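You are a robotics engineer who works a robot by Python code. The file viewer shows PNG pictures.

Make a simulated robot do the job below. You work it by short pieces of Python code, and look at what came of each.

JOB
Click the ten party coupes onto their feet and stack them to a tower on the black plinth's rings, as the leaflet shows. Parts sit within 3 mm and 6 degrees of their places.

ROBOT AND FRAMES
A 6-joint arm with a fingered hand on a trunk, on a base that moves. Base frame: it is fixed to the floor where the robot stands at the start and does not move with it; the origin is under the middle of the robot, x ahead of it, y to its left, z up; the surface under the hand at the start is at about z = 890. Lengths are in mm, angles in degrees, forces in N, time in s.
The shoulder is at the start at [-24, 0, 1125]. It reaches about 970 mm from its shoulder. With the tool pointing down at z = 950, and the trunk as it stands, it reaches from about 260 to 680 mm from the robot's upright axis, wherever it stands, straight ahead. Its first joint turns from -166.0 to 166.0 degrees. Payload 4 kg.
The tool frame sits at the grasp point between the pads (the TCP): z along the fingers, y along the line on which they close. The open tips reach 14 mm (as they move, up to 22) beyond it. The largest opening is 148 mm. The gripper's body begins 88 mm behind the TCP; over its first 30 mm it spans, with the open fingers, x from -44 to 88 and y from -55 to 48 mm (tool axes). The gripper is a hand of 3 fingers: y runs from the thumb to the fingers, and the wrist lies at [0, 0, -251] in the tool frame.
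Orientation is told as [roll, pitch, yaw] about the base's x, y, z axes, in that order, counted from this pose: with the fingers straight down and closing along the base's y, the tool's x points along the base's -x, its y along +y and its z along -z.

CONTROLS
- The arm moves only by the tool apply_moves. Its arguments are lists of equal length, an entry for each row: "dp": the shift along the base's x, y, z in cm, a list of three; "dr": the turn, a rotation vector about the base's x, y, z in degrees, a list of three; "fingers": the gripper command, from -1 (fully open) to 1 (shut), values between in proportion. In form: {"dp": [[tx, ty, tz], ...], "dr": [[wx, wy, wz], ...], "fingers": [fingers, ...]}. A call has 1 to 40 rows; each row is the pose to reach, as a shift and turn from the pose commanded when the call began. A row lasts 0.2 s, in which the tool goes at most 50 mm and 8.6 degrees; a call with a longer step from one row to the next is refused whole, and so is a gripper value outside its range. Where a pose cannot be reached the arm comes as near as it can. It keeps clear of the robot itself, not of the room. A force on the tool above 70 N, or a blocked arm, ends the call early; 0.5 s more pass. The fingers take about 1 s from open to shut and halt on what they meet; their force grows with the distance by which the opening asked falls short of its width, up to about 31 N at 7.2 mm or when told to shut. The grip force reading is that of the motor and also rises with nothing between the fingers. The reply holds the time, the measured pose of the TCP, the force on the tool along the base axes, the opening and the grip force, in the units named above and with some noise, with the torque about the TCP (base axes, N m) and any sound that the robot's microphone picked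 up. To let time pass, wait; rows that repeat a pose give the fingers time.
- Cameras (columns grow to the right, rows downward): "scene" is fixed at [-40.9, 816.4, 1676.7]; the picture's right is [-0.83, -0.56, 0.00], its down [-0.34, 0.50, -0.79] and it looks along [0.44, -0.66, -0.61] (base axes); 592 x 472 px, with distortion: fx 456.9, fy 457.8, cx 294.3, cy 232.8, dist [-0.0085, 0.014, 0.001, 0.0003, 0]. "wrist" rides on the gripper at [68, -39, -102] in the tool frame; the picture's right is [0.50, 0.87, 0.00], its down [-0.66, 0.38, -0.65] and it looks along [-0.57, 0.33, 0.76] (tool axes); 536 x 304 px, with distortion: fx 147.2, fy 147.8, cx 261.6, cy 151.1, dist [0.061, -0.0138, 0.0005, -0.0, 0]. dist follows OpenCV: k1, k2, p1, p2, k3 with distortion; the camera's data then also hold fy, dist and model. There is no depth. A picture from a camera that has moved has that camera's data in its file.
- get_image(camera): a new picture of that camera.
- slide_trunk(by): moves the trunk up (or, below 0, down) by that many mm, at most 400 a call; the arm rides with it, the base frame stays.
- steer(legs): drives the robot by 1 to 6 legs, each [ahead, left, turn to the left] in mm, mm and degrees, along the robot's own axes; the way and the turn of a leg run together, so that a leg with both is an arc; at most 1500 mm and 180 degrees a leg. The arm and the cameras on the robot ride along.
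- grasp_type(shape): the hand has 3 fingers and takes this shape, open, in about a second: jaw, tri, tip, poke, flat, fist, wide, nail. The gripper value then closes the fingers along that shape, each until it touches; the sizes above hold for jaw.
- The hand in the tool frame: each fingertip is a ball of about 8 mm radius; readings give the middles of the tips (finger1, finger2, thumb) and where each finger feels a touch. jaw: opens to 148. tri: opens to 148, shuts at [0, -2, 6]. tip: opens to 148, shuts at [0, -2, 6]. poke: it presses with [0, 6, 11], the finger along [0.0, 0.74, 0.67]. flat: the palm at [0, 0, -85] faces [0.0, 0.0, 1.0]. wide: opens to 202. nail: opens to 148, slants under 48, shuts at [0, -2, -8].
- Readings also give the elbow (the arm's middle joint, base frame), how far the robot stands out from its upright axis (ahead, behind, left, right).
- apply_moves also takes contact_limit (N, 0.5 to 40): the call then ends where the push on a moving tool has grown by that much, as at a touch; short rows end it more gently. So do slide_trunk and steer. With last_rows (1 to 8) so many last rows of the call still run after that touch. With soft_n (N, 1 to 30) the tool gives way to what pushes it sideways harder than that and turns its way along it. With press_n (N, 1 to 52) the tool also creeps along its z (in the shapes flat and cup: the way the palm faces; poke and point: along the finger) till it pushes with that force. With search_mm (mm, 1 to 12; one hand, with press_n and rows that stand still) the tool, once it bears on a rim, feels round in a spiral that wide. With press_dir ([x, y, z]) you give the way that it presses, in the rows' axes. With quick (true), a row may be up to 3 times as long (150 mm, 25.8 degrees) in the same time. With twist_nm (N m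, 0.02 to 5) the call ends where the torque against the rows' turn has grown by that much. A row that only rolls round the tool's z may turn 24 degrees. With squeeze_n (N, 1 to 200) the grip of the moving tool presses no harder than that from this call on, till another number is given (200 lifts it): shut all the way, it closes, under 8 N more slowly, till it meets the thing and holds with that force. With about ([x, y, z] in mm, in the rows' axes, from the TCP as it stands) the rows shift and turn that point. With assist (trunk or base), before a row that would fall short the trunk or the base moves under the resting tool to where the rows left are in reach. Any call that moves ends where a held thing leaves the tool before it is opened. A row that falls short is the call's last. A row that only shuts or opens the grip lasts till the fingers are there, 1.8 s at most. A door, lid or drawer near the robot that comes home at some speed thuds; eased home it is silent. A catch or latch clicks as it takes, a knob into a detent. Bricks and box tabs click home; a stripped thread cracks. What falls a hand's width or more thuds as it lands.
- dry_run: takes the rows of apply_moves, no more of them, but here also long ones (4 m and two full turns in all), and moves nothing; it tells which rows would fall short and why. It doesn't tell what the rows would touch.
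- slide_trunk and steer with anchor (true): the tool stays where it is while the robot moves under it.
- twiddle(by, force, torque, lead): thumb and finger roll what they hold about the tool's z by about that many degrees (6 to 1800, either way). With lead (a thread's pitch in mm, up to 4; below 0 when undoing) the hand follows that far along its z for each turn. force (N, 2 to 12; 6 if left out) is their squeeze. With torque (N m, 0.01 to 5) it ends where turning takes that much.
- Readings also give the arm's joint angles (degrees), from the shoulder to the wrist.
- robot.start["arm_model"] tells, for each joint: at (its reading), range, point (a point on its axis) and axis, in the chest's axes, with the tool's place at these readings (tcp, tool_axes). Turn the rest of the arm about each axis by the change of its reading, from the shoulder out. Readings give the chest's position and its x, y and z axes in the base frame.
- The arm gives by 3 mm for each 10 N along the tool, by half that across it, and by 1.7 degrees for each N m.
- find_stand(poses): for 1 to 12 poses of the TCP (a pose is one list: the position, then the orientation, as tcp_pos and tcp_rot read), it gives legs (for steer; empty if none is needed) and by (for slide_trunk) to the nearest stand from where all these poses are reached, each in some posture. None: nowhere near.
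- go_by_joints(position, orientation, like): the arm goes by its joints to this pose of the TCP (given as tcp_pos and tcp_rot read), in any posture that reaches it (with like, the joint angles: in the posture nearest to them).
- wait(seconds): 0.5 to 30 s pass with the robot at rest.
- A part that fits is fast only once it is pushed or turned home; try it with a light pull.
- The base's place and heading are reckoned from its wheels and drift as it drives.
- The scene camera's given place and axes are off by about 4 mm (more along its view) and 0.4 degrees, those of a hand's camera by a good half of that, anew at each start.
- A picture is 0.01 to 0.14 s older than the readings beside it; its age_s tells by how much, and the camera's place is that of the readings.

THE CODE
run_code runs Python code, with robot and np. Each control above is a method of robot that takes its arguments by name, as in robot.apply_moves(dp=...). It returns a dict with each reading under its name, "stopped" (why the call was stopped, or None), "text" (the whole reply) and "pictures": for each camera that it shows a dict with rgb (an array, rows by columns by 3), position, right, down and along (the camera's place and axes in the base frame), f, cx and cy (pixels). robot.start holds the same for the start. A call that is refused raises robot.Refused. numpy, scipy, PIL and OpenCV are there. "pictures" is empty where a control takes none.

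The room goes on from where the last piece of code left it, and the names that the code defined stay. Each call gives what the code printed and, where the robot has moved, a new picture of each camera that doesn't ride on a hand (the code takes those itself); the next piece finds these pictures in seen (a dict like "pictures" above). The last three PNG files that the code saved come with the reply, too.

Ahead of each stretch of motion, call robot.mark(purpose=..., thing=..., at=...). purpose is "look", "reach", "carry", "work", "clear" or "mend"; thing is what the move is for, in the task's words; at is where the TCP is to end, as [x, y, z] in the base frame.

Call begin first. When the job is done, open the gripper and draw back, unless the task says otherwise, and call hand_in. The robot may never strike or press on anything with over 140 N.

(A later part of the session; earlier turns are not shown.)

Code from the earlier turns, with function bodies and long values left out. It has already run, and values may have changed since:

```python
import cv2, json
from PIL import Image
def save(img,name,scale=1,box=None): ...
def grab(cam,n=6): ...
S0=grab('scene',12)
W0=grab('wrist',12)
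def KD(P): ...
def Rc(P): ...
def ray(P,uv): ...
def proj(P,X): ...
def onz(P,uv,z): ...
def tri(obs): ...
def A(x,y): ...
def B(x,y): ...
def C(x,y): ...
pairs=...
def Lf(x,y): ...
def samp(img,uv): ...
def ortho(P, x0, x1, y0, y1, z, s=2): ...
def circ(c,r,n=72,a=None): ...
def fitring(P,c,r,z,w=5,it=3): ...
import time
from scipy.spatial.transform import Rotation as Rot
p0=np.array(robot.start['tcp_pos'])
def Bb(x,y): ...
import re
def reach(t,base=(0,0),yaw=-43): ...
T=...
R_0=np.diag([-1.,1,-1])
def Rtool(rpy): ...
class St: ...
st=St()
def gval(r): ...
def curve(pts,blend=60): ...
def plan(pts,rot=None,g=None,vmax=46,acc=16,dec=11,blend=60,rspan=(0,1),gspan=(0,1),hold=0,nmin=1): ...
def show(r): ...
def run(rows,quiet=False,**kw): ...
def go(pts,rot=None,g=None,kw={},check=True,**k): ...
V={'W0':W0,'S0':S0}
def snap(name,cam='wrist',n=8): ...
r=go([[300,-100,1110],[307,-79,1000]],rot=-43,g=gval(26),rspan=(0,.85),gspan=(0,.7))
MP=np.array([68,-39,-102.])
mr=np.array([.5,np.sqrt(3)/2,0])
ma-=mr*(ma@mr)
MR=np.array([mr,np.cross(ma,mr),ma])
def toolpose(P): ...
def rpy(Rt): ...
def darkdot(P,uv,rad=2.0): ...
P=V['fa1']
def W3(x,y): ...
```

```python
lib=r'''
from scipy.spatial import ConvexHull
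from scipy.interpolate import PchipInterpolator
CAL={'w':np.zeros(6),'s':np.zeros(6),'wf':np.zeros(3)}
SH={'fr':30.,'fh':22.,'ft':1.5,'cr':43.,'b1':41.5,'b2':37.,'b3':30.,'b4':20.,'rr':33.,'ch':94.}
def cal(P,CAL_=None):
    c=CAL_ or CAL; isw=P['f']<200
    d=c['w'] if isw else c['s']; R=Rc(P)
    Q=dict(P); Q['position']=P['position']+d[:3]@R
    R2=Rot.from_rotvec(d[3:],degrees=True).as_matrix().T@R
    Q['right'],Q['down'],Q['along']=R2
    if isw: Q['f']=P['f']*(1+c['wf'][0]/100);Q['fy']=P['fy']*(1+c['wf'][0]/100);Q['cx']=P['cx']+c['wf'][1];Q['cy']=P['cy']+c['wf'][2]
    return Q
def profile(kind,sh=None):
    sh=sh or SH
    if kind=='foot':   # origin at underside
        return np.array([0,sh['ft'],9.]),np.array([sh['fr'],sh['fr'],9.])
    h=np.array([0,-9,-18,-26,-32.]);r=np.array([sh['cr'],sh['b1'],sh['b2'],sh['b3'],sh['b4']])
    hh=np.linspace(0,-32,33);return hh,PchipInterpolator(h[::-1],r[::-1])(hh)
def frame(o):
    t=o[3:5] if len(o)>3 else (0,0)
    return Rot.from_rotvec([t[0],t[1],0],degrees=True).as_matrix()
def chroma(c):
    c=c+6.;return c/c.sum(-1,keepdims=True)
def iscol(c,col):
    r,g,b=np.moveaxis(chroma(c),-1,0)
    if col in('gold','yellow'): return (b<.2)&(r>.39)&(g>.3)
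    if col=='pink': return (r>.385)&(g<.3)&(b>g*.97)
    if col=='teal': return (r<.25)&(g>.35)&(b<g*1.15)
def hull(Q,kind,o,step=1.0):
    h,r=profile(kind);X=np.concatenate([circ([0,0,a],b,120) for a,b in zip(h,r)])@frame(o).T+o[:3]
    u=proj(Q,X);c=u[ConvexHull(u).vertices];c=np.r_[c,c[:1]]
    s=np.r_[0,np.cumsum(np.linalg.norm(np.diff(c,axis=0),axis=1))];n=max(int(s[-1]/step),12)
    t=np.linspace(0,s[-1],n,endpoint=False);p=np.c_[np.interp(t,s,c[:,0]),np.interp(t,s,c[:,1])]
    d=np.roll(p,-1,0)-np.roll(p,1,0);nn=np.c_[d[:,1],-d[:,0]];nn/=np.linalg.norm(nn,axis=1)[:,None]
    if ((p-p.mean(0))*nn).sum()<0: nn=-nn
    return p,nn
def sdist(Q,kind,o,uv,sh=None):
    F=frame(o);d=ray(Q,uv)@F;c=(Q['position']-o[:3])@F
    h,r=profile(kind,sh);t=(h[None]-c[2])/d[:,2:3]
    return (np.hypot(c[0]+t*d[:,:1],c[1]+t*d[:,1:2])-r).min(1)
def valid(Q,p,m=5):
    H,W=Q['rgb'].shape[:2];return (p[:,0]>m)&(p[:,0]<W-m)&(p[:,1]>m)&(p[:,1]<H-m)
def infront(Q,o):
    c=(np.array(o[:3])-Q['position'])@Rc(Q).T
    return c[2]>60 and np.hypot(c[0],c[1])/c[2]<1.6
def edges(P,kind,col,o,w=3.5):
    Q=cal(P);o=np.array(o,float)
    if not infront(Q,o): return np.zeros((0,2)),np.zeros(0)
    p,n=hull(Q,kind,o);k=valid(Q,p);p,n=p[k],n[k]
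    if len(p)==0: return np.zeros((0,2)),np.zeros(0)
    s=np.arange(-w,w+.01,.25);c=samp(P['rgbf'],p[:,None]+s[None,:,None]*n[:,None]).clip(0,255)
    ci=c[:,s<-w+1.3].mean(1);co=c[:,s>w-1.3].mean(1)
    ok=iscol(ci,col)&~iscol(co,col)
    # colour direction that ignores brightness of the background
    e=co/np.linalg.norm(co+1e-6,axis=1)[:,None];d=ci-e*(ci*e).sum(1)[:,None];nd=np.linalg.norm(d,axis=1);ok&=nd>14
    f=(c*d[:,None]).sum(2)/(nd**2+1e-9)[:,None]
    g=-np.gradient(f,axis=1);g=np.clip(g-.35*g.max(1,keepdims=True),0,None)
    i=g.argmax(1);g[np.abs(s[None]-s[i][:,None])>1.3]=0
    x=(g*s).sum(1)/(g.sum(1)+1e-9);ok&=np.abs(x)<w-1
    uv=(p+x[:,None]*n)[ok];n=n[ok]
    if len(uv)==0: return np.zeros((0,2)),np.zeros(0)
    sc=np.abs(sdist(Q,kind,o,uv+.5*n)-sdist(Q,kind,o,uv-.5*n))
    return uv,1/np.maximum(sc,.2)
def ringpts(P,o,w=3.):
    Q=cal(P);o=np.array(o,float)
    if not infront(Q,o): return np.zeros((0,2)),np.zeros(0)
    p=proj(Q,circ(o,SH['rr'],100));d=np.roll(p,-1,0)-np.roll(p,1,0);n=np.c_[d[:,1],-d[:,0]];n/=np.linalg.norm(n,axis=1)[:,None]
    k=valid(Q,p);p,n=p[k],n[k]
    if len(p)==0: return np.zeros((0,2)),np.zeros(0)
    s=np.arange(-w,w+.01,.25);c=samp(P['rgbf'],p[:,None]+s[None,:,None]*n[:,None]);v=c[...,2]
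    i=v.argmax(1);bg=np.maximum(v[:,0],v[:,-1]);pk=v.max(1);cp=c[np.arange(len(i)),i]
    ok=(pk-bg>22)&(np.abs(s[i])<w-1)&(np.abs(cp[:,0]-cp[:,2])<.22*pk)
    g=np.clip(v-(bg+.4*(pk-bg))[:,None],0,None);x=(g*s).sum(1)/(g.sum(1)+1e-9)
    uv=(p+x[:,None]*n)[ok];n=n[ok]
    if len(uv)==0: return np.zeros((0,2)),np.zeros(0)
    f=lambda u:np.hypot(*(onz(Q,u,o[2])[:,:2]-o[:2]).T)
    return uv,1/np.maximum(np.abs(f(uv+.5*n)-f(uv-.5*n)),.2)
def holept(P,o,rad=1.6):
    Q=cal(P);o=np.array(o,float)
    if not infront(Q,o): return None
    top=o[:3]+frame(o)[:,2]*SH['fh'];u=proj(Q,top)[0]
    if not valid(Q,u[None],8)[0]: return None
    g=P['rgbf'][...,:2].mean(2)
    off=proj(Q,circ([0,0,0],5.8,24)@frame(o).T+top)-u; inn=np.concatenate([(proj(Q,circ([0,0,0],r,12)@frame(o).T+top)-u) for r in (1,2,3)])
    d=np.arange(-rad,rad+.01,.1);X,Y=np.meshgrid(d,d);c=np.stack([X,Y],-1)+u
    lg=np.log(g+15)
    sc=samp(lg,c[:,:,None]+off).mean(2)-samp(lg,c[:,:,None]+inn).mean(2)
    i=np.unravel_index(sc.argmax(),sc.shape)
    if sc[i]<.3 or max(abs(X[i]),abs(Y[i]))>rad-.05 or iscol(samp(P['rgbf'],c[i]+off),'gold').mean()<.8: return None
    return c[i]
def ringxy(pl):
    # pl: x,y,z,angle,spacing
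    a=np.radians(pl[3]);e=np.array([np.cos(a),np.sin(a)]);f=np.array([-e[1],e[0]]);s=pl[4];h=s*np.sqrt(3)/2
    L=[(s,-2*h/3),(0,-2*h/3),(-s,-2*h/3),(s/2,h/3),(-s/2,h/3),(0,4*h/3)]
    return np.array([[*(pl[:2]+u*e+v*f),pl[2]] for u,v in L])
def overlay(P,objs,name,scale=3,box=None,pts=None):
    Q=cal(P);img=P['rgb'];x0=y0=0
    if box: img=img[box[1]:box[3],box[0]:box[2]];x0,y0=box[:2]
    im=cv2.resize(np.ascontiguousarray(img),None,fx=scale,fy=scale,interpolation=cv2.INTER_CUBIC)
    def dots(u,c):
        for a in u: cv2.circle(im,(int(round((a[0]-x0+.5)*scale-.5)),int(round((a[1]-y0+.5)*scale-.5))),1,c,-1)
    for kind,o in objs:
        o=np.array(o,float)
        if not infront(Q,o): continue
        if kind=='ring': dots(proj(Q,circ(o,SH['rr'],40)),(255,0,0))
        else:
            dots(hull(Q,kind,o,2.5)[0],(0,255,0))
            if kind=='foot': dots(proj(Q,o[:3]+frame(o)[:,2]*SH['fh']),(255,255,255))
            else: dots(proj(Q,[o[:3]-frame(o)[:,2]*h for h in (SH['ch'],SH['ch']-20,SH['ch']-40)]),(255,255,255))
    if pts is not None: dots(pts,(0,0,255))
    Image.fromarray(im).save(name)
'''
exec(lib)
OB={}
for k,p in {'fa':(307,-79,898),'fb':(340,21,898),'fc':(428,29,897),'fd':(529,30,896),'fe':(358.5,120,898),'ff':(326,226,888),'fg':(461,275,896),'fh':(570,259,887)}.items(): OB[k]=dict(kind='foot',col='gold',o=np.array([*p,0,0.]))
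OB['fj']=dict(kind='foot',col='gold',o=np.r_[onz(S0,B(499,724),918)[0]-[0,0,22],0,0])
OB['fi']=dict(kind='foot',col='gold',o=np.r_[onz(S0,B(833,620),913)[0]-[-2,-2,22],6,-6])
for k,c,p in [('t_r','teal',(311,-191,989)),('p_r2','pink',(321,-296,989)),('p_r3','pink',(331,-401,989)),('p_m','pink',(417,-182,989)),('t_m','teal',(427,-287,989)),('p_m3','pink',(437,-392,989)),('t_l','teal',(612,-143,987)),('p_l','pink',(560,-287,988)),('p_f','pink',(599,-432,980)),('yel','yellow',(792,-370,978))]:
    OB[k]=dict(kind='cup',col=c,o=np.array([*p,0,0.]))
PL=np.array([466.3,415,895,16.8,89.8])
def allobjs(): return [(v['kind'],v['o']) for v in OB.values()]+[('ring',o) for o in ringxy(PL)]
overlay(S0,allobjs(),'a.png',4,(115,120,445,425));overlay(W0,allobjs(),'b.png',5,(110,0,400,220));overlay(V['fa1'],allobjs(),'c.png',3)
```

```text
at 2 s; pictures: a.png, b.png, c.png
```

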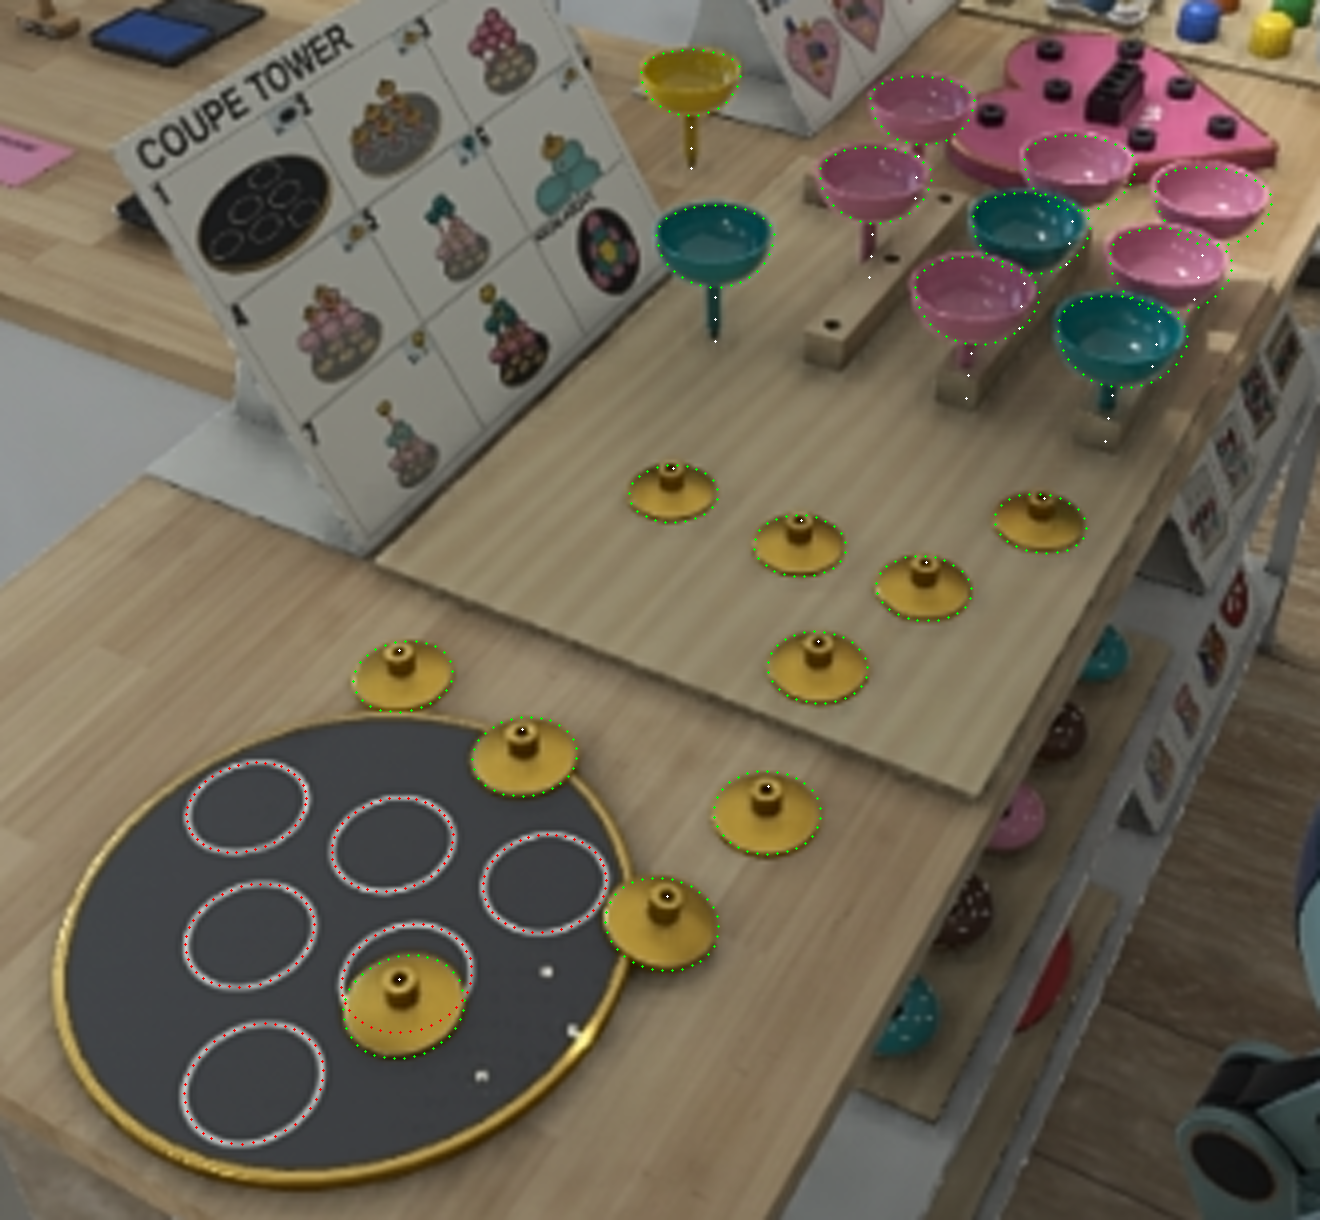

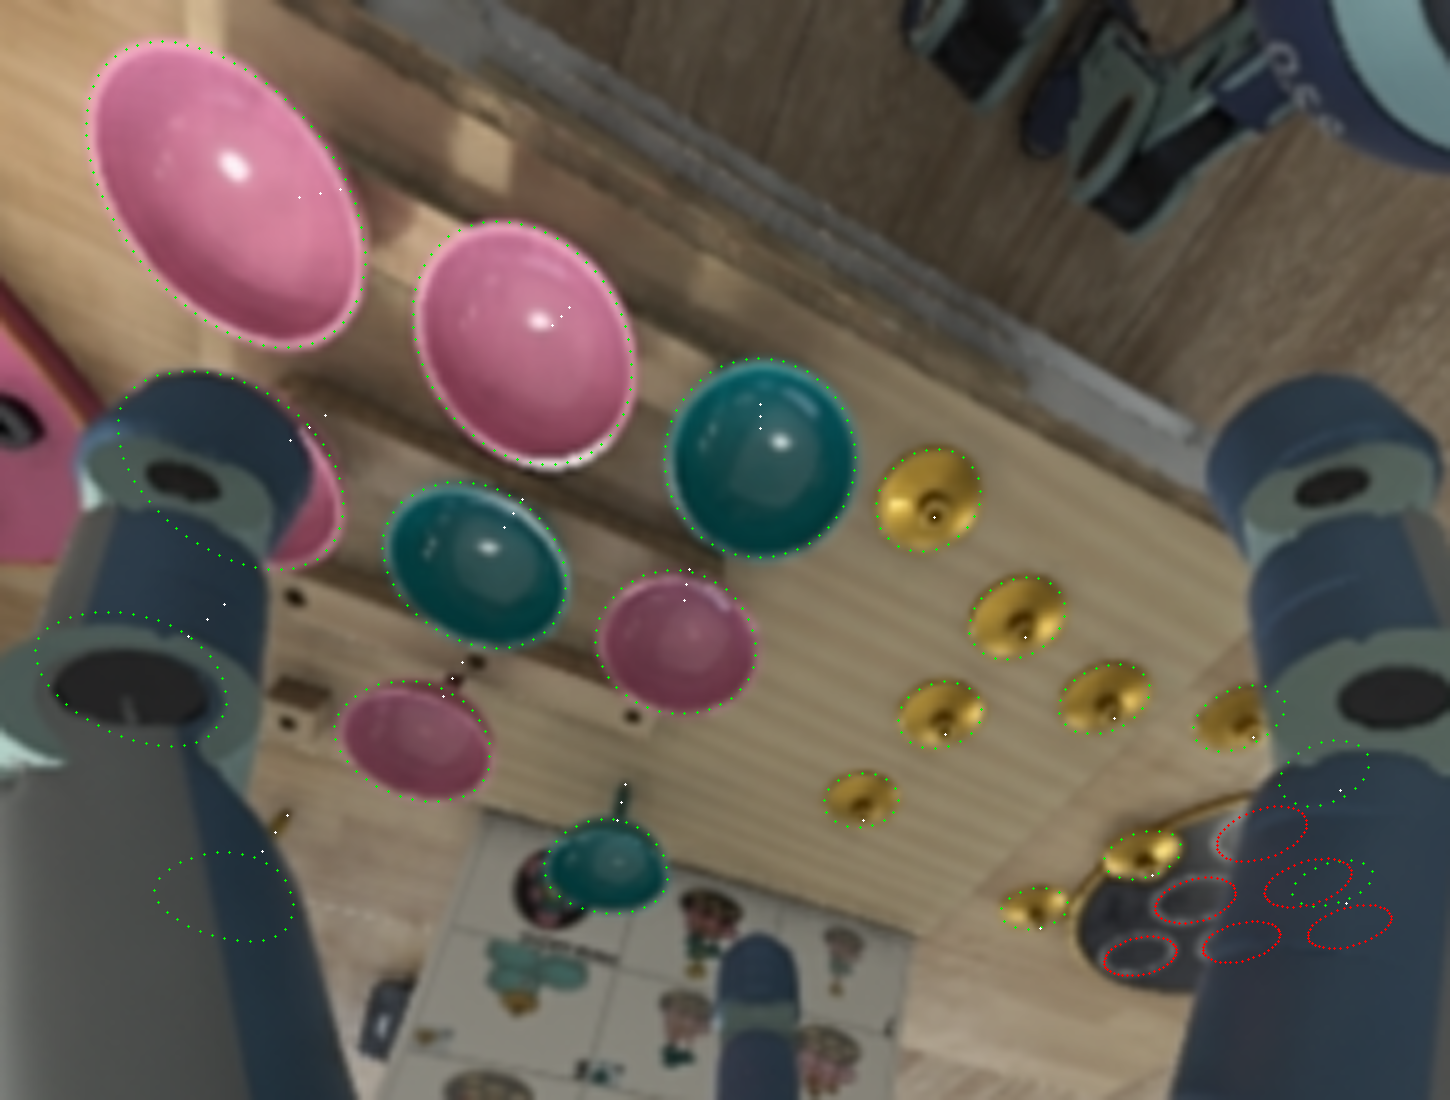

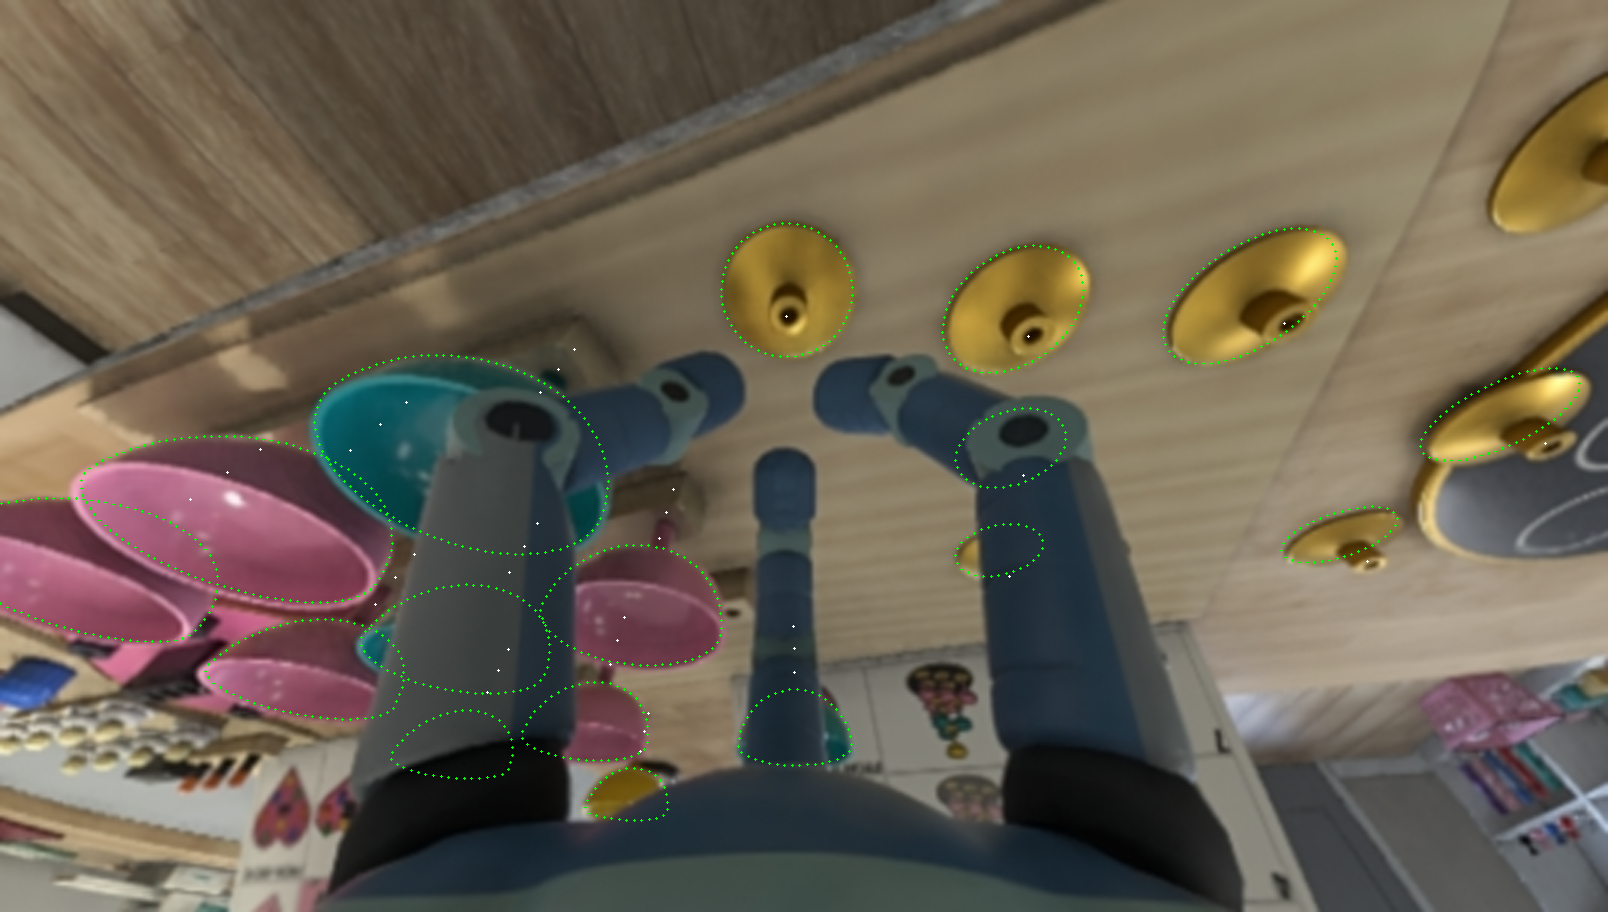

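```python
lib2=r'''
LV={'mat':897.,'table':888.,'plinth':897.}
PRI={'w':np.array([2,2,2,.25,.25,.25]),'s':np.array([4,4,6,.4,.4,.4]),'wf':np.array([.01,.01,.01])}
def extract(vn,names,rings=()):
    P=V[vn];out=[]
    for k in names:
        ob=OB[k];uv,w=edges(P,ob['kind'],ob['col'],ob['o'])
        if len(uv)>=8: out.append((vn,k,'sil',uv,w))
        if ob['kind']=='foot' and not ob.get('nohole'):
            u=holept(P,ob['o'])
            if u is not None: out.append((vn,k,'hole',u,None))
    for i in rings:
        uv,w=ringpts(P,ringxy(PL)[i])
        if len(uv)>=10: out.append((vn,i,'ring',uv,w))
    return out
def resid(b):
    vn,k,t,uv,w=b;Q=cal(V[vn])
    if t=='sil': return sdist(Q,OB[k]['kind'],OB[k]['o'],uv)*w
    if t=='hole':
        o=OB[k]['o'];return proj(Q,o[:3]+frame(o)[:,2]*SH['fh'])[0]-uv
    if t=='ring':
        o=ringxy(PL)[k];return (np.hypot(*(onz(Q,uv,o[2])[:,:2]-o[:2]).T)-SH['rr'])*w
    if t=='pt': return proj(Q,OB[k]['o'][:3])[0]-uv
def adjust(blocks,cams=(),shape=(),plinth=(),levels=(),objs=None,it=4,verbose=True):
    par=[]
    for c in cams: par+=[(CAL[c],i,('cam',c)) for i in range(len(CAL[c]))]
    par+=[(SH,k,('sh',k)) for k in shape]+[(PL,i,('pl',)) for i in plinth]+[(LV,k,('lv',)) for k in levels]
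    if objs is None: objs=sorted({b[1] for b in blocks if b[2]!='ring'})
    for k in objs: par+=[(OB[k]['o'],i,('ob',k)) for i in range(len(OB[k]['o']))]
    def dep(b,tag):
        if tag[0]=='cam': return (V[b[0]]['f']<200)==(tag[1][0]=='w')
        if tag[0]=='ob': return b[1]==tag[1]
        if tag[0]=='pl': return b[2]=='ring'
        if tag[0]=='lv': return False
        return b[2]=='ring' if tag[1]=='rr' else (b[2]!='ring' and (OB[b[1]]['kind']=='foot')==(tag[1][0]=='f'))
    def prior():
        r=[]
        for c in cams: r+=list((CAL[c]-PRI.get(c+'0',0))/PRI[c])
        for k in objs:
            ob=OB[k];o=ob['o']
            if len(o)>3: r+=list((o[3:5]-ob.get('t0',0))/ob.get('ts',.05))
            if ob.get('lv'): r.append((o[2]-LV[ob['lv']]-(SH['ch'] if ob['kind']=='cup' else 0))/ob.get('zs',.1))
            if 'prior' in ob: r+=list((o[:3]-ob['prior'][0])/ob['prior'][1])
        if 2 in plinth: r.append((PL[2]-LV['plinth'])/.2)
        return np.array(r)
    for _ in range(it):
        Hs=np.zeros((len(par),)*2);gs=np.zeros(len(par))
        for b in blocks:
            r=resid(b);idx=[i for i,p in enumerate(par) if dep(b,p[2])]
            if not idx: continue
            J=np.zeros((len(r),len(idx)))
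            for j,i in enumerate(idx):
                a,k,_t=par[i];a[k]+=.02;J[:,j]=(resid(b)-r)/.02;a[k]-=.02
            sg=.15 if b[2] in('hole','pt') else .3*max(1,np.sqrt(len(r)/25))
            w=1/(1+(r/.45)**2)/sg**2
            Hs[np.ix_(idx,idx)]+=J.T@(J*w[:,None]);gs[idx]+=J.T@(w*r)
        r=prior();J=np.zeros((len(r),len(par)))
        for i,(a,k,_t) in enumerate(par): a[k]+=.02;J[:,i]=(prior()-r)/.02;a[k]-=.02
        Hs+=J.T@J+np.eye(len(par))*1e-3;gs+=J.T@r
        dx=-np.linalg.solve(Hs,gs)
        for (a,k,_t),d in zip(par,dx): a[k]+=d
    sd=np.sqrt(np.diag(np.linalg.inv(Hs)));SD={}
    for (a,k,t),s_ in zip(par,sd): SD.setdefault(t,[]).append(round(s_,2))
    if verbose:
        for c in cams: print(c,CAL[c].round(2),np.array(SD[('cam',c)]))
        if shape: print({k:round(float(SH[k]),2) for k in shape})
        if plinth: print('PL',PL.round(2),np.array(SD[('pl',)]))
        if levels: print({k:round(float(v),2) for k,v in LV.items()})
        for k in objs: print(k,OB[k]['o'].round(2),np.array(SD[('ob',k)]),[(b[0],b[2][0],len(b[3]),round(float(np.median(np.abs(resid(b)))),2)) for b in blocks if b[1]==k] if verbose>1 else '')
    return SD
'''
exec(lib2)
for k in 'fa fb fc fd fe'.split(): OB[k]['lv']='mat'
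for k in ('ff','fh'): OB[k]['lv']='table'
for k in ('fj','fg'): OB[k]['lv']='plinth'
OB['fg'].update(ts=.5,zs=.4);OB['fi'].update(ts=20,prior=(np.array([330,318,892.]),np.array([20,20,1.5])))
for k in 't_r p_r2 p_r3 p_m t_m p_m3 t_l p_l'.split(): OB[k].update(lv='mat',ts=.3)
for k in ('p_f','yel'): OB[k].update(lv='table',ts=.3)
t0=time.time()
for it in range(3):
    BL=extract('S0',list(OB),range(6))+extract('W0',[k for k in OB if k not in('fi','fj','p_f','yel')],[0,1])+extract('fa1','fa fb fe fg fh t_r p_r2 p_m p_m3 p_l'.split())
    adjust(BL,('w','s'),('fr','fh','cr','b1','b2','b3','b4','rr','ch'),range(5),('mat','table','plinth'),it=3,verbose=2*(it==2))
print(time.time()-t0)
overlay(V['fa1'],allobjs(),'c.png',3,pts=np.concatenate([b[3].reshape(-1,2) for b in BL if b[0]=='fa1']))
```

```text
w [ 0.27  2.6   2.44 -0.34 -0.03 -0.31] [0.66 1.19 1.31 0.04 0.1  0.11]
s [ 1.990e+00 -4.630e+00  1.592e+01 -1.000e-02  0.000e+00  3.800e-01] [2.7  1.7  2.04 0.06 0.11 0.1 ]
{'fr': 29.68, 'fh': 21.81, 'cr': 42.52, 'b1': 41.06, 'b2': 37.44, 'b3': 32.08, 'b4': 20.51, 'rr': 32.44, 'ch': 93.17}
PL [467.49 407.45 901.33  16.32  88.49] [1.49 0.81 1.76 0.15 0.17]
{'mat': 902.38, 'table': 893.42, 'plinth': 901.41}
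fa [ 3.0992e+02 -7.8980e+01  9.0238e+02 -1.0000e-02  1.0000e-02] [0.42 0.45 1.72 0.05 0.05] [('S0', 's', 59, 0.13), ('W0', 's', 62, 0.12), ('W0', 'h', 2, 0.24), ('fa1', 's', 139, 0.09), ('fa1', 'h', 2, 0.08)]
fb [3.4173e+02 1.9970e+01 9.0237e+02 1.0000e-02 0.0000e+00] [0.59 0.43 1.72 0.05 0.05] [('S0', 's', 63, 0.13), ('W0', 's', 55, 0.2), ('fa1', 's', 141, 0.13), ('fa1', 'h', 2, 0.11)]
fc [428.75  27.97 902.38  -0.    -0.  ] [0.64 0.43 1.73 0.05 0.05] [('S0', 's', 61, 0.12), ('W0', 's', 47, 0.19)]
fd [528.35  29.02 902.39  -0.     0.  ] [0.69 0.48 1.73 0.05 0.05] [('S0', 's', 56, 0.1), ('W0', 's', 40, 0.24)]
fe [ 3.5969e+02  1.1745e+02  9.0238e+02  1.0000e-02 -0.0000e+00] [0.79 0.48 1.72 0.05 0.05] [('S0', 's', 61, 0.1), ('W0', 's', 50, 0.18), ('fa1', 's', 151, 0.15)]
ff [327.33 224.28 893.44  -0.    -0.  ] [1.05 0.66 1.75 0.05 0.05] [('S0', 's', 74, 0.12), ('W0', 's', 32, 0.08)]
fg [461.26 269.76 901.85   1.88  -1.13] [1.18 0.64 1.74 0.3  0.35] [('S0', 's', 68, 0.16), ('W0', 's', 28, 0.39), ('fa1', 's', 46, 0.27)]
fh [ 5.6770e+02  2.5428e+02  8.9340e+02  0.0000e+00 -1.0000e-02] [1.18 0.73 1.75 0.05 0.05] [('S0', 's', 65, 0.29), ('W0', 's', 32, 0.25), ('fa1', 's', 51, 0.12)]
fi [334.74 315.67 892.24   5.22 -10.15] [1.62 1.61 1.46 0.84 1.11] [('S0', 's', 79, 0.13)]
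fj [4.0820e+02 4.3238e+02 9.0140e+02 1.0000e-02 1.0000e-02] [1.54 0.86 1.76 0.05 0.05] [('S0', 's', 88, 0.2)]
p_f [ 5.9574e+02 -4.2701e+02  9.8659e+02 -2.1000e-01  4.0000e-02] [1.04 1.02 1.74 0.28 0.29] [('S0', 's', 47, 0.19)]
p_l [ 5.5867e+02 -2.8197e+02  9.9558e+02  8.0000e-02  3.0000e-02] [0.49 0.41 1.72 0.25 0.25] [('S0', 's', 60, 0.15), ('W0', 's', 87, 0.22), ('fa1', 's', 63, 0.26)]
p_m [ 4.1891e+02 -1.7851e+02  9.9550e+02 -2.2000e-01  3.7000e-01] [0.33 0.29 1.72 0.22 0.23] [('S0', 's', 79, 0.2), ('W0', 's', 88, 0.17), ('fa1', 's', 93, 0.17)]
p_m3 [ 4.3992e+02 -3.8688e+02  9.9552e+02 -5.9000e-01  2.4000e-01] [0.7  0.31 1.72 0.24 0.24] [('S0', 's', 17, 0.35), ('W0', 's', 36, 0.22), ('fa1', 's', 49, 0.46)]
p_r2 [ 3.2415e+02 -2.9142e+02  9.9551e+02 -3.1000e-01  2.0000e-02] [0.45 0.43 1.72 0.26 0.22] [('S0', 's', 52, 0.19), ('W0', 's', 145, 0.22), ('fa1', 's', 100, 0.24)]
p_r3 [ 3.3444e+02 -3.9611e+02  9.9554e+02  2.5000e-01  2.5000e-01] [0.66 0.43 1.72 0.28 0.28] [('S0', 's', 30, 0.2), ('W0', 's', 182, 0.26)]
t_l [ 6.1043e+02 -1.4277e+02  9.9558e+02 -9.0000e-02  1.3000e-01] [0.52 0.6  1.72 0.28 0.28] [('S0', 's', 79, 0.29), ('W0', 's', 69, 0.68)]
t_m [ 4.2978e+02 -2.8276e+02  9.9558e+02 -6.0000e-02  2.0000e-02] [0.47 0.32 1.72 0.27 0.28] [('S0', 's', 71, 0.17), ('W0', 's', 103, 0.26)]
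t_r [ 3.1478e+02 -1.8774e+02  9.9559e+02 -4.7000e-01 -2.7000e-01] [0.35 0.44 1.72 0.2  0.23] [('S0', 's', 86, 0.22), ('W0', 's', 122, 0.23), ('fa1', 's', 153, 0.15)]
yel [ 7.8287e+02 -3.6449e+02  9.8658e+02  2.3000e-01  1.4000e-01] [1.11 1.29 1.74 0.29 0.29] [('S0', 's', 60, 0.25)]
24.124502658843994
at 2 s; pictures: c.png
```

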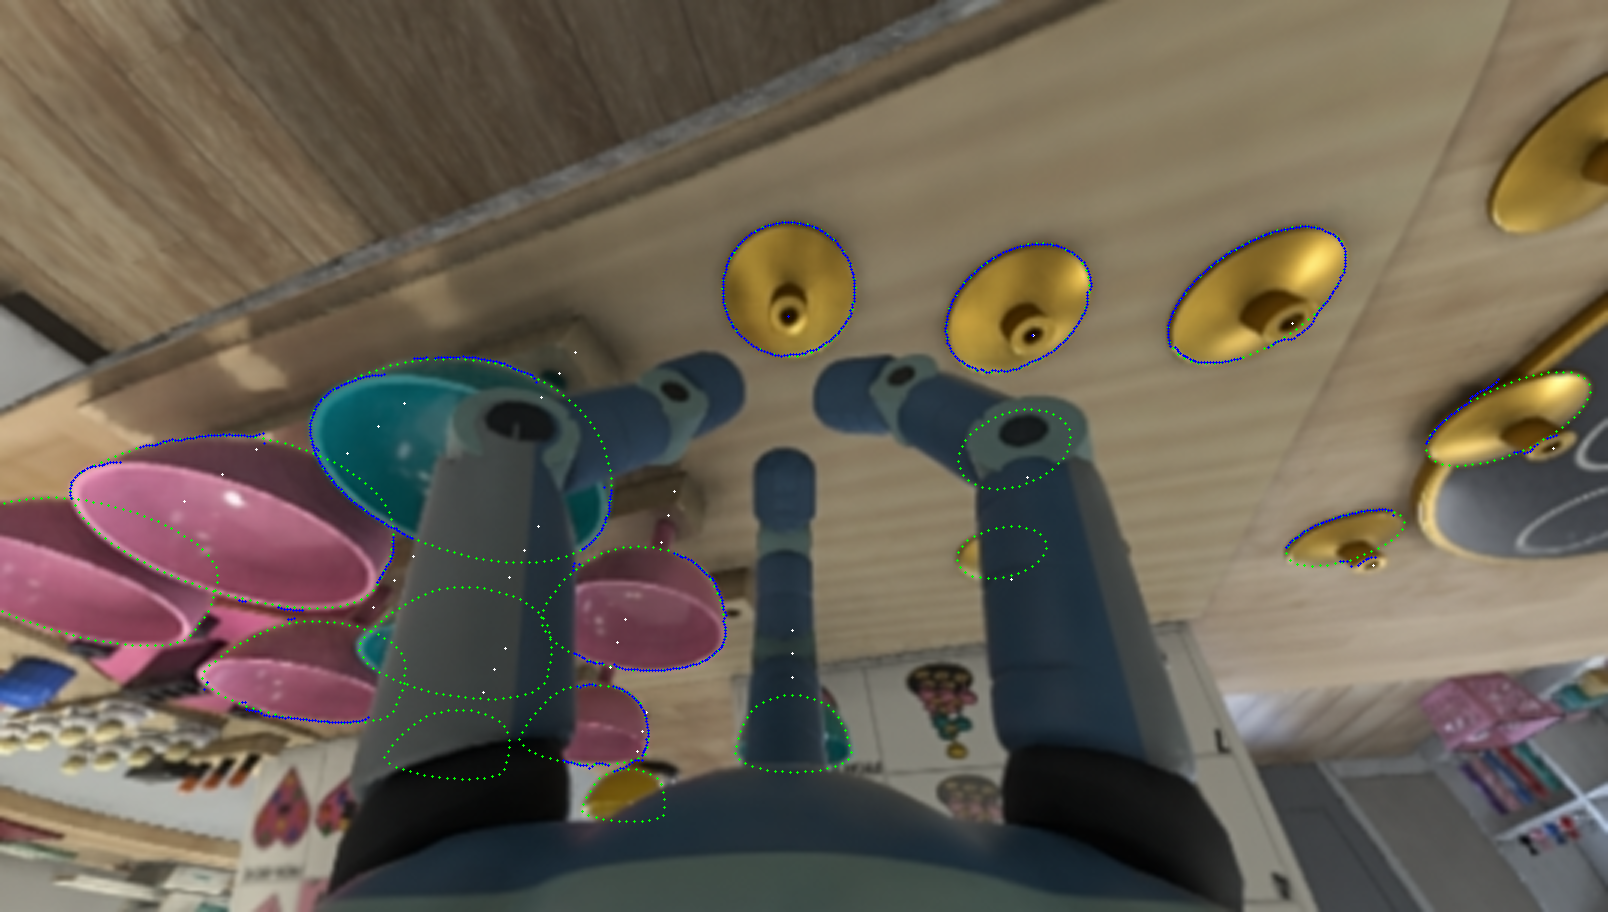

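```python
np.set_printoptions(suppress=True,linewidth=170)
def sync(P=None):
    P=P or robot.get_image(camera='wrist')['pictures']['wrist']
    p,Rt=toolpose(P);st.p=p.copy();st.R=Rot.from_matrix(Rt@R_0);return p,rpy(Rt)
print(sync())
r=go([[309,-79,926]],rot=-43,g=gval(33),gspan=(0,.5),vmax=25,dec=7)
P=snap('fa2');print(sync(P))
overlay(P,allobjs(),'a.png',3)
```

```text
(array([305.76076648, -78.68471104, 999.88601534]), array([ -0.26658789,  -0.13992518, -43.08587395]))
t 4.1 tcp [310.1, -78.7, 926.6] [0.4, 0.3, -43.0] F [0.2, -0.3, 0.2] T [0.01, 0.02, 0.01] w 50.7 0.0 tips [[28.7, 17.3, 6.4], [-29.3, 15.7, 6.5], [0.1, -33.1, 5.8]] base [-1.7, 0.4, 0.1] stop None
   > joints allow a turn about the tool's z of: [230.0, -100.0]
   cmd [309. -79. 926.] err [1.1 0.3 0.6]
(array([309.63848189, -79.22755013, 925.44867016]), array([  0.4010631 ,   0.36134039, -43.02579827]))
at 4 s; pictures: scene, a.png
```

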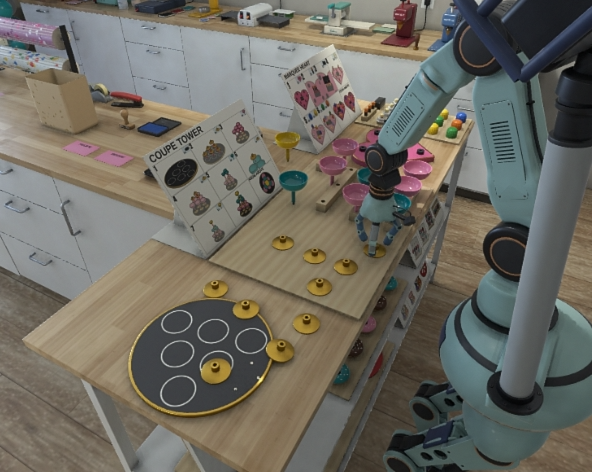

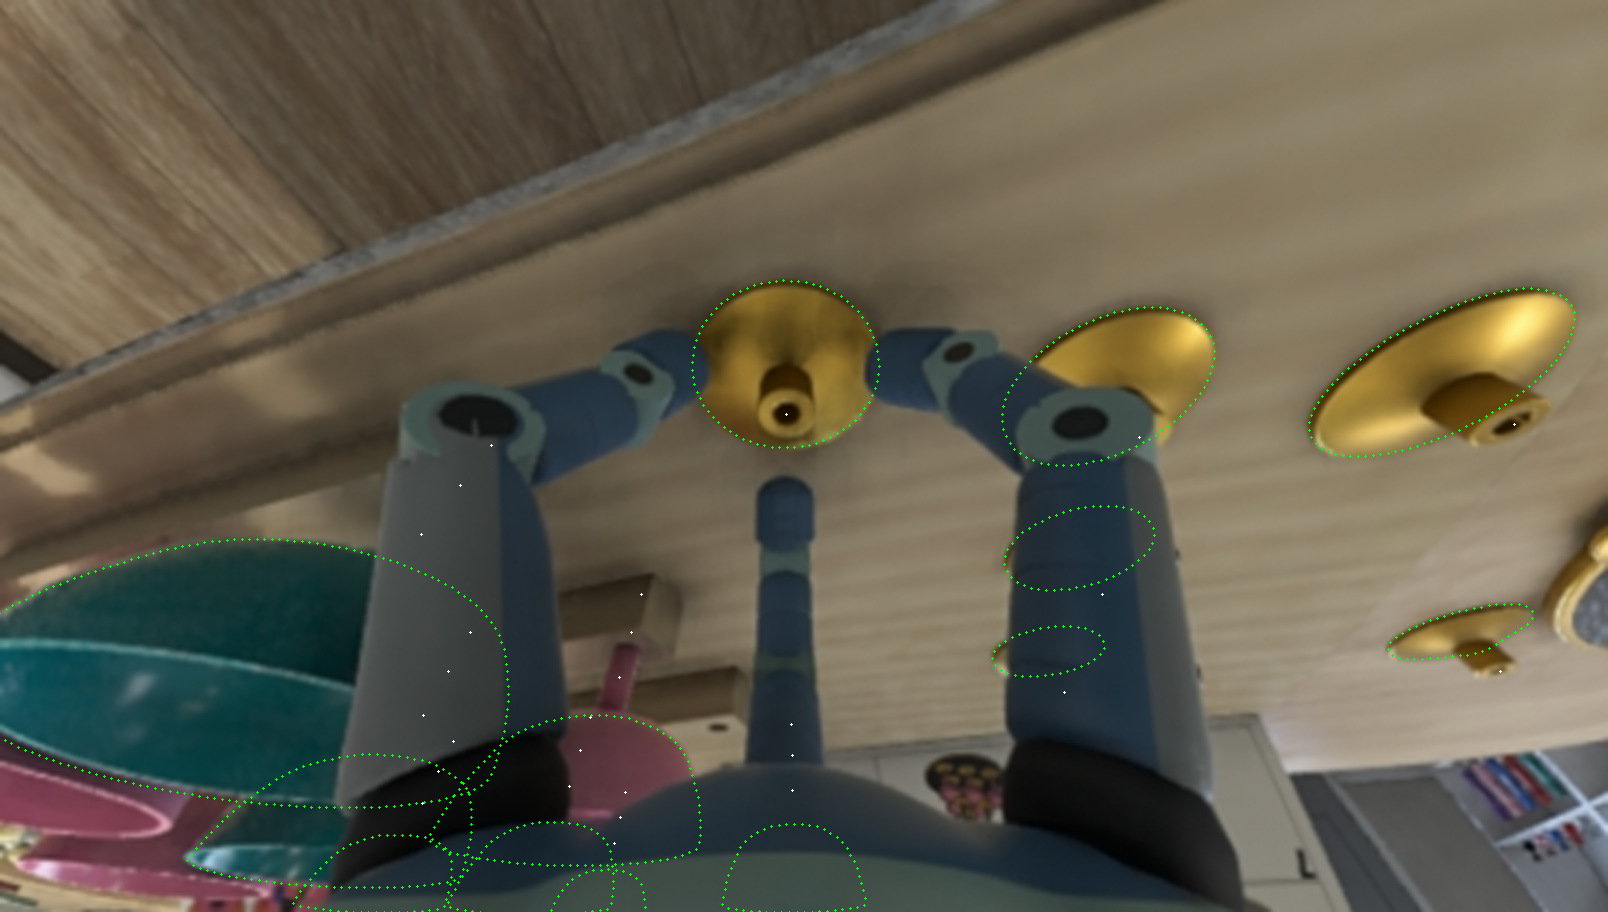

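```python
st.R=Rot.from_euler('xyz',[.27,.14,-43],degrees=True)
for it in range(2):
    BL=extract('S0',list(OB),range(6))+extract('W0',[k for k in OB if k not in('fi','fj','p_f','yel')],[0,1])+extract('fa1','fa fb fe fg fh t_r p_r2 p_m p_m3 p_l'.split())+extract('fa2','fa fb fe fh p_m'.split())
    adjust(BL,('w','s'),('fr','fh','cr','b1','b2','b3','b4','rr','ch'),range(5),('mat','table','plinth'),it=3,verbose=2*(it==1))
P=V['fa2'];p,Rt=toolpose(P)
tips=np.array(P['read']['fingertips'])
im=cv2.resize(P['rgb'][90:200,190:330],None,fx=10,fy=10,interpolation=cv2.INTER_CUBIC)
def ball(Q,c,r):
    v=c-Q['position'];d=np.linalg.norm(v);v/=d;a=np.cross(v,[0,0,1.]);a/=np.linalg.norm(a);b=np.cross(v,a);t=np.linspace(0,2*np.pi,40)
    return proj(Q,c+r*1.002*(np.outer(np.cos(t),a)+np.outer(np.sin(t),b)))
for Q,c in((P,(255,0,0)),(cal(P),(0,255,0))):
    for t in tips:
        for a in ball(Q,p+Rt@t,8): cv2.circle(im,(int((a[0]-190+.5)*10),int((a[1]-90+.5)*10)),2,c,-1)
Image.fromarray(im).save('a.png')
```

```text
w [ 0.12  3.08  2.2  -0.32 -0.03 -0.27] [0.63 1.14 1.27 0.03 0.09 0.11]
s [ 3.   -5.64 18.   -0.02 -0.02  0.41] [2.67 1.62 1.71 0.05 0.11 0.1 ]
{'fr': 29.62, 'fh': 21.37, 'cr': 42.53, 'b1': 40.96, 'b2': 37.61, 'b3': 31.74, 'b4': 23.46, 'rr': 32.37, 'ch': 92.45}
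PL [467.28 406.25 902.5   16.31  88.3 ] [1.46 0.59 1.65 0.15 0.14]
{'mat': 903.43, 'table': 894.62, 'plinth': 902.56}
fa [309.93 -79.04 903.38  -0.02   0.01] [0.38 0.44 1.64 0.05 0.05] [('S0', 's', 59, 0.12), ('W0', 's', 62, 0.16), ('W0', 'h', 2, 0.25), ('fa1', 's', 139, 0.08), ('fa1', 'h', 2, 0.1), ('fa2', 's', 150, 0.13), ('fa2', 'h', 2, 0.14)]
fb [341.7   19.73 903.46   0.02   0.  ] [0.55 0.39 1.64 0.05 0.05] [('S0', 's', 63, 0.12), ('W0', 's', 55, 0.21), ('fa1', 's', 141, 0.13), ('fa1', 'h', 2, 0.14), ('fa2', 's', 100, 0.06)]
fc [428.56  27.62 903.43  -0.    -0.  ] [0.61 0.39 1.64 0.05 0.05] [('S0', 's', 61, 0.12), ('W0', 's', 47, 0.2)]
fd [527.99  28.62 903.43  -0.    -0.  ] [0.64 0.44 1.64 0.05 0.05] [('S0', 's', 56, 0.09), ('W0', 's', 40, 0.24)]
fe [359.64 116.89 903.45   0.03  -0.  ] [0.77 0.41 1.64 0.05 0.05] [('S0', 's', 61, 0.11), ('W0', 's', 50, 0.17), ('fa1', 's', 151, 0.13), ('fa2', 's', 139, 0.13)]
ff [327.35 223.6  894.64  -0.    -0.  ] [1.03 0.56 1.64 0.05 0.05] [('S0', 's', 74, 0.12), ('W0', 's', 32, 0.08)]
fg [461.03 268.86 902.94   1.91  -1.21] [1.15 0.48 1.64 0.31 0.35] [('S0', 's', 68, 0.18), ('W0', 's', 28, 0.37), ('fa1', 's', 45, 0.3)]
fh [567.31 253.2  894.6    0.01  -0.01] [1.13 0.59 1.64 0.05 0.05] [('S0', 's', 64, 0.27), ('W0', 's', 34, 0.22), ('fa1', 's', 50, 0.16), ('fa2', 's', 33, 0.08)]
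fi [335.27 314.02 892.29   5.13 -10.21] [1.6  1.45 1.46 0.84 1.12] [('S0', 's', 79, 0.13)]
fj [408.11 431.13 902.56   0.01   0.01] [1.52 0.64 1.66 0.05 0.05] [('S0', 's', 88, 0.2)]
p_f [ 595.48 -426.82  987.07   -0.17    0.08] [0.97 0.97 1.68 0.28 0.29] [('S0', 's', 46, 0.17)]
p_l [ 558.76 -282.31  995.97    0.18    0.15] [0.46 0.4  1.68 0.26 0.24] [('S0', 's', 60, 0.2), ('W0', 's', 87, 0.25), ('fa1', 's', 63, 0.31)]
p_m [ 418.8  -178.44  995.76   -0.4     0.11] [0.31 0.27 1.68 0.21 0.22] [('S0', 's', 80, 0.22), ('W0', 's', 88, 0.15), ('fa1', 's', 92, 0.18), ('fa2', 's', 34, 0.23)]
p_m3 [ 439.9  -386.8   995.84   -0.56    0.26] [0.68 0.29 1.69 0.23 0.24] [('S0', 's', 16, 0.26), ('W0', 's', 35, 0.18), ('fa1', 's', 51, 0.47)]
p_r2 [ 324.15 -291.4   995.84   -0.28    0.07] [0.4  0.42 1.69 0.27 0.22] [('S0', 's', 51, 0.16), ('W0', 's', 145, 0.2), ('fa1', 's', 97, 0.27)]
p_r3 [ 334.43 -396.08  995.87    0.25    0.2 ] [0.63 0.42 1.69 0.28 0.28] [('S0', 's', 29, 0.17), ('W0', 's', 182, 0.24)]
t_l [ 610.17 -143.26  995.92   -0.1     0.11] [0.49 0.59 1.68 0.28 0.28] [('S0', 's', 79, 0.38), ('W0', 's', 69, 0.57)]
t_m [ 429.71 -282.79  995.91   -0.09   -0.02] [0.44 0.31 1.68 0.27 0.28] [('S0', 's', 70, 0.2), ('W0', 's', 101, 0.26)]
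t_r [ 314.85 -187.83  995.94   -0.56   -0.27] [0.29 0.43 1.68 0.2  0.23] [('S0', 's', 85, 0.2), ('W0', 's', 122, 0.25), ('fa1', 's', 152, 0.14)]
yel [ 782.32 -364.63  987.06    0.23    0.12] [1.03 1.28 1.68 0.29 0.29] [('S0', 's', 60, 0.26)]
at 4 s; pictures: a.png
```

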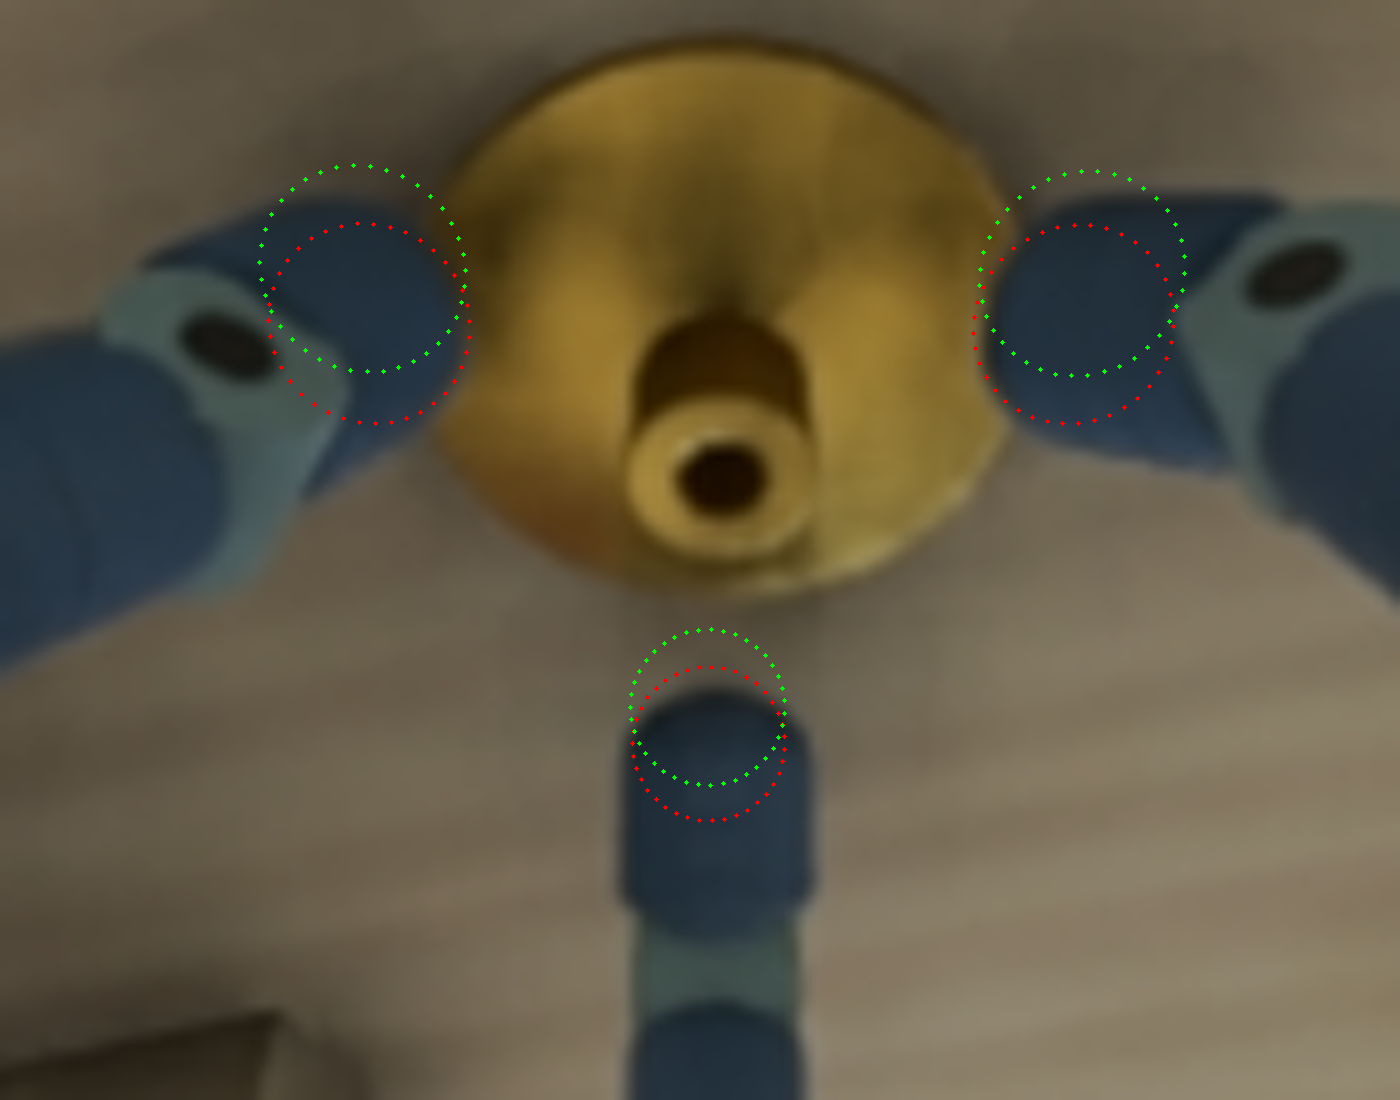

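```python
d=(np.array([306.8,-78.4,927.])-st.p)/10
r=run(dict(dp=[d.tolist()]*2,dr=[[-.27,-.14,0]]*2,fingers=[st.g+.1,1]),squeeze_n=8)
P=snap('fa3');print(toolpose(P)[0],rpy(toolpose(P)[1]))
def tipview(P,name,box=(190,90,330,200),s=10):
    p,Rt=toolpose(P);tips=np.array(P['read']['fingertips'])
    im=cv2.resize(P['rgb'][box[1]:box[3],box[0]:box[2]],None,fx=s,fy=s,interpolation=cv2.INTER_CUBIC)
    for Q,c in((P,(255,0,0)),(cal(P),(0,255,0))):
        for t in tips:
            for a in ball(Q,p+Rt@t,8): cv2.circle(im,(int((a[0]-box[0]+.5)*s),int((a[1]-box[1]+.5)*s)),2,c,-1)
    Image.fromarray(im).save(name)
tipview(P,'a.png')
```

```text
t 6.5 tcp [306.0, -77.1, 927.5] [0.3, -0.1, -43.1] F [0.7, -0.2, -0.1] T [0.04, -0.01, 0.02] w 15.6 7.8 tips [[10.7, 6.8, 4.0], [-10.8, 5.8, 4.9], [0.1, -13.7, 4.9]] base [-1.7, 0.4, 0.1] stop None
   > touch: [[5.7, 4.6, 5.0], [-7.6, 1.9, 4.6], [0.9, -8.9, 4.1]]
   > joints allow a turn about the tool's z of: [230.0, -110.0]
   cmd [306.8 -78.4 927. ] err [-0.8  1.3  0.5]
[306.40861685 -78.07342377 927.47048872] [  0.21760943  -0.10234779 -43.05932879]
at 7 s; pictures: scene, a.png
```

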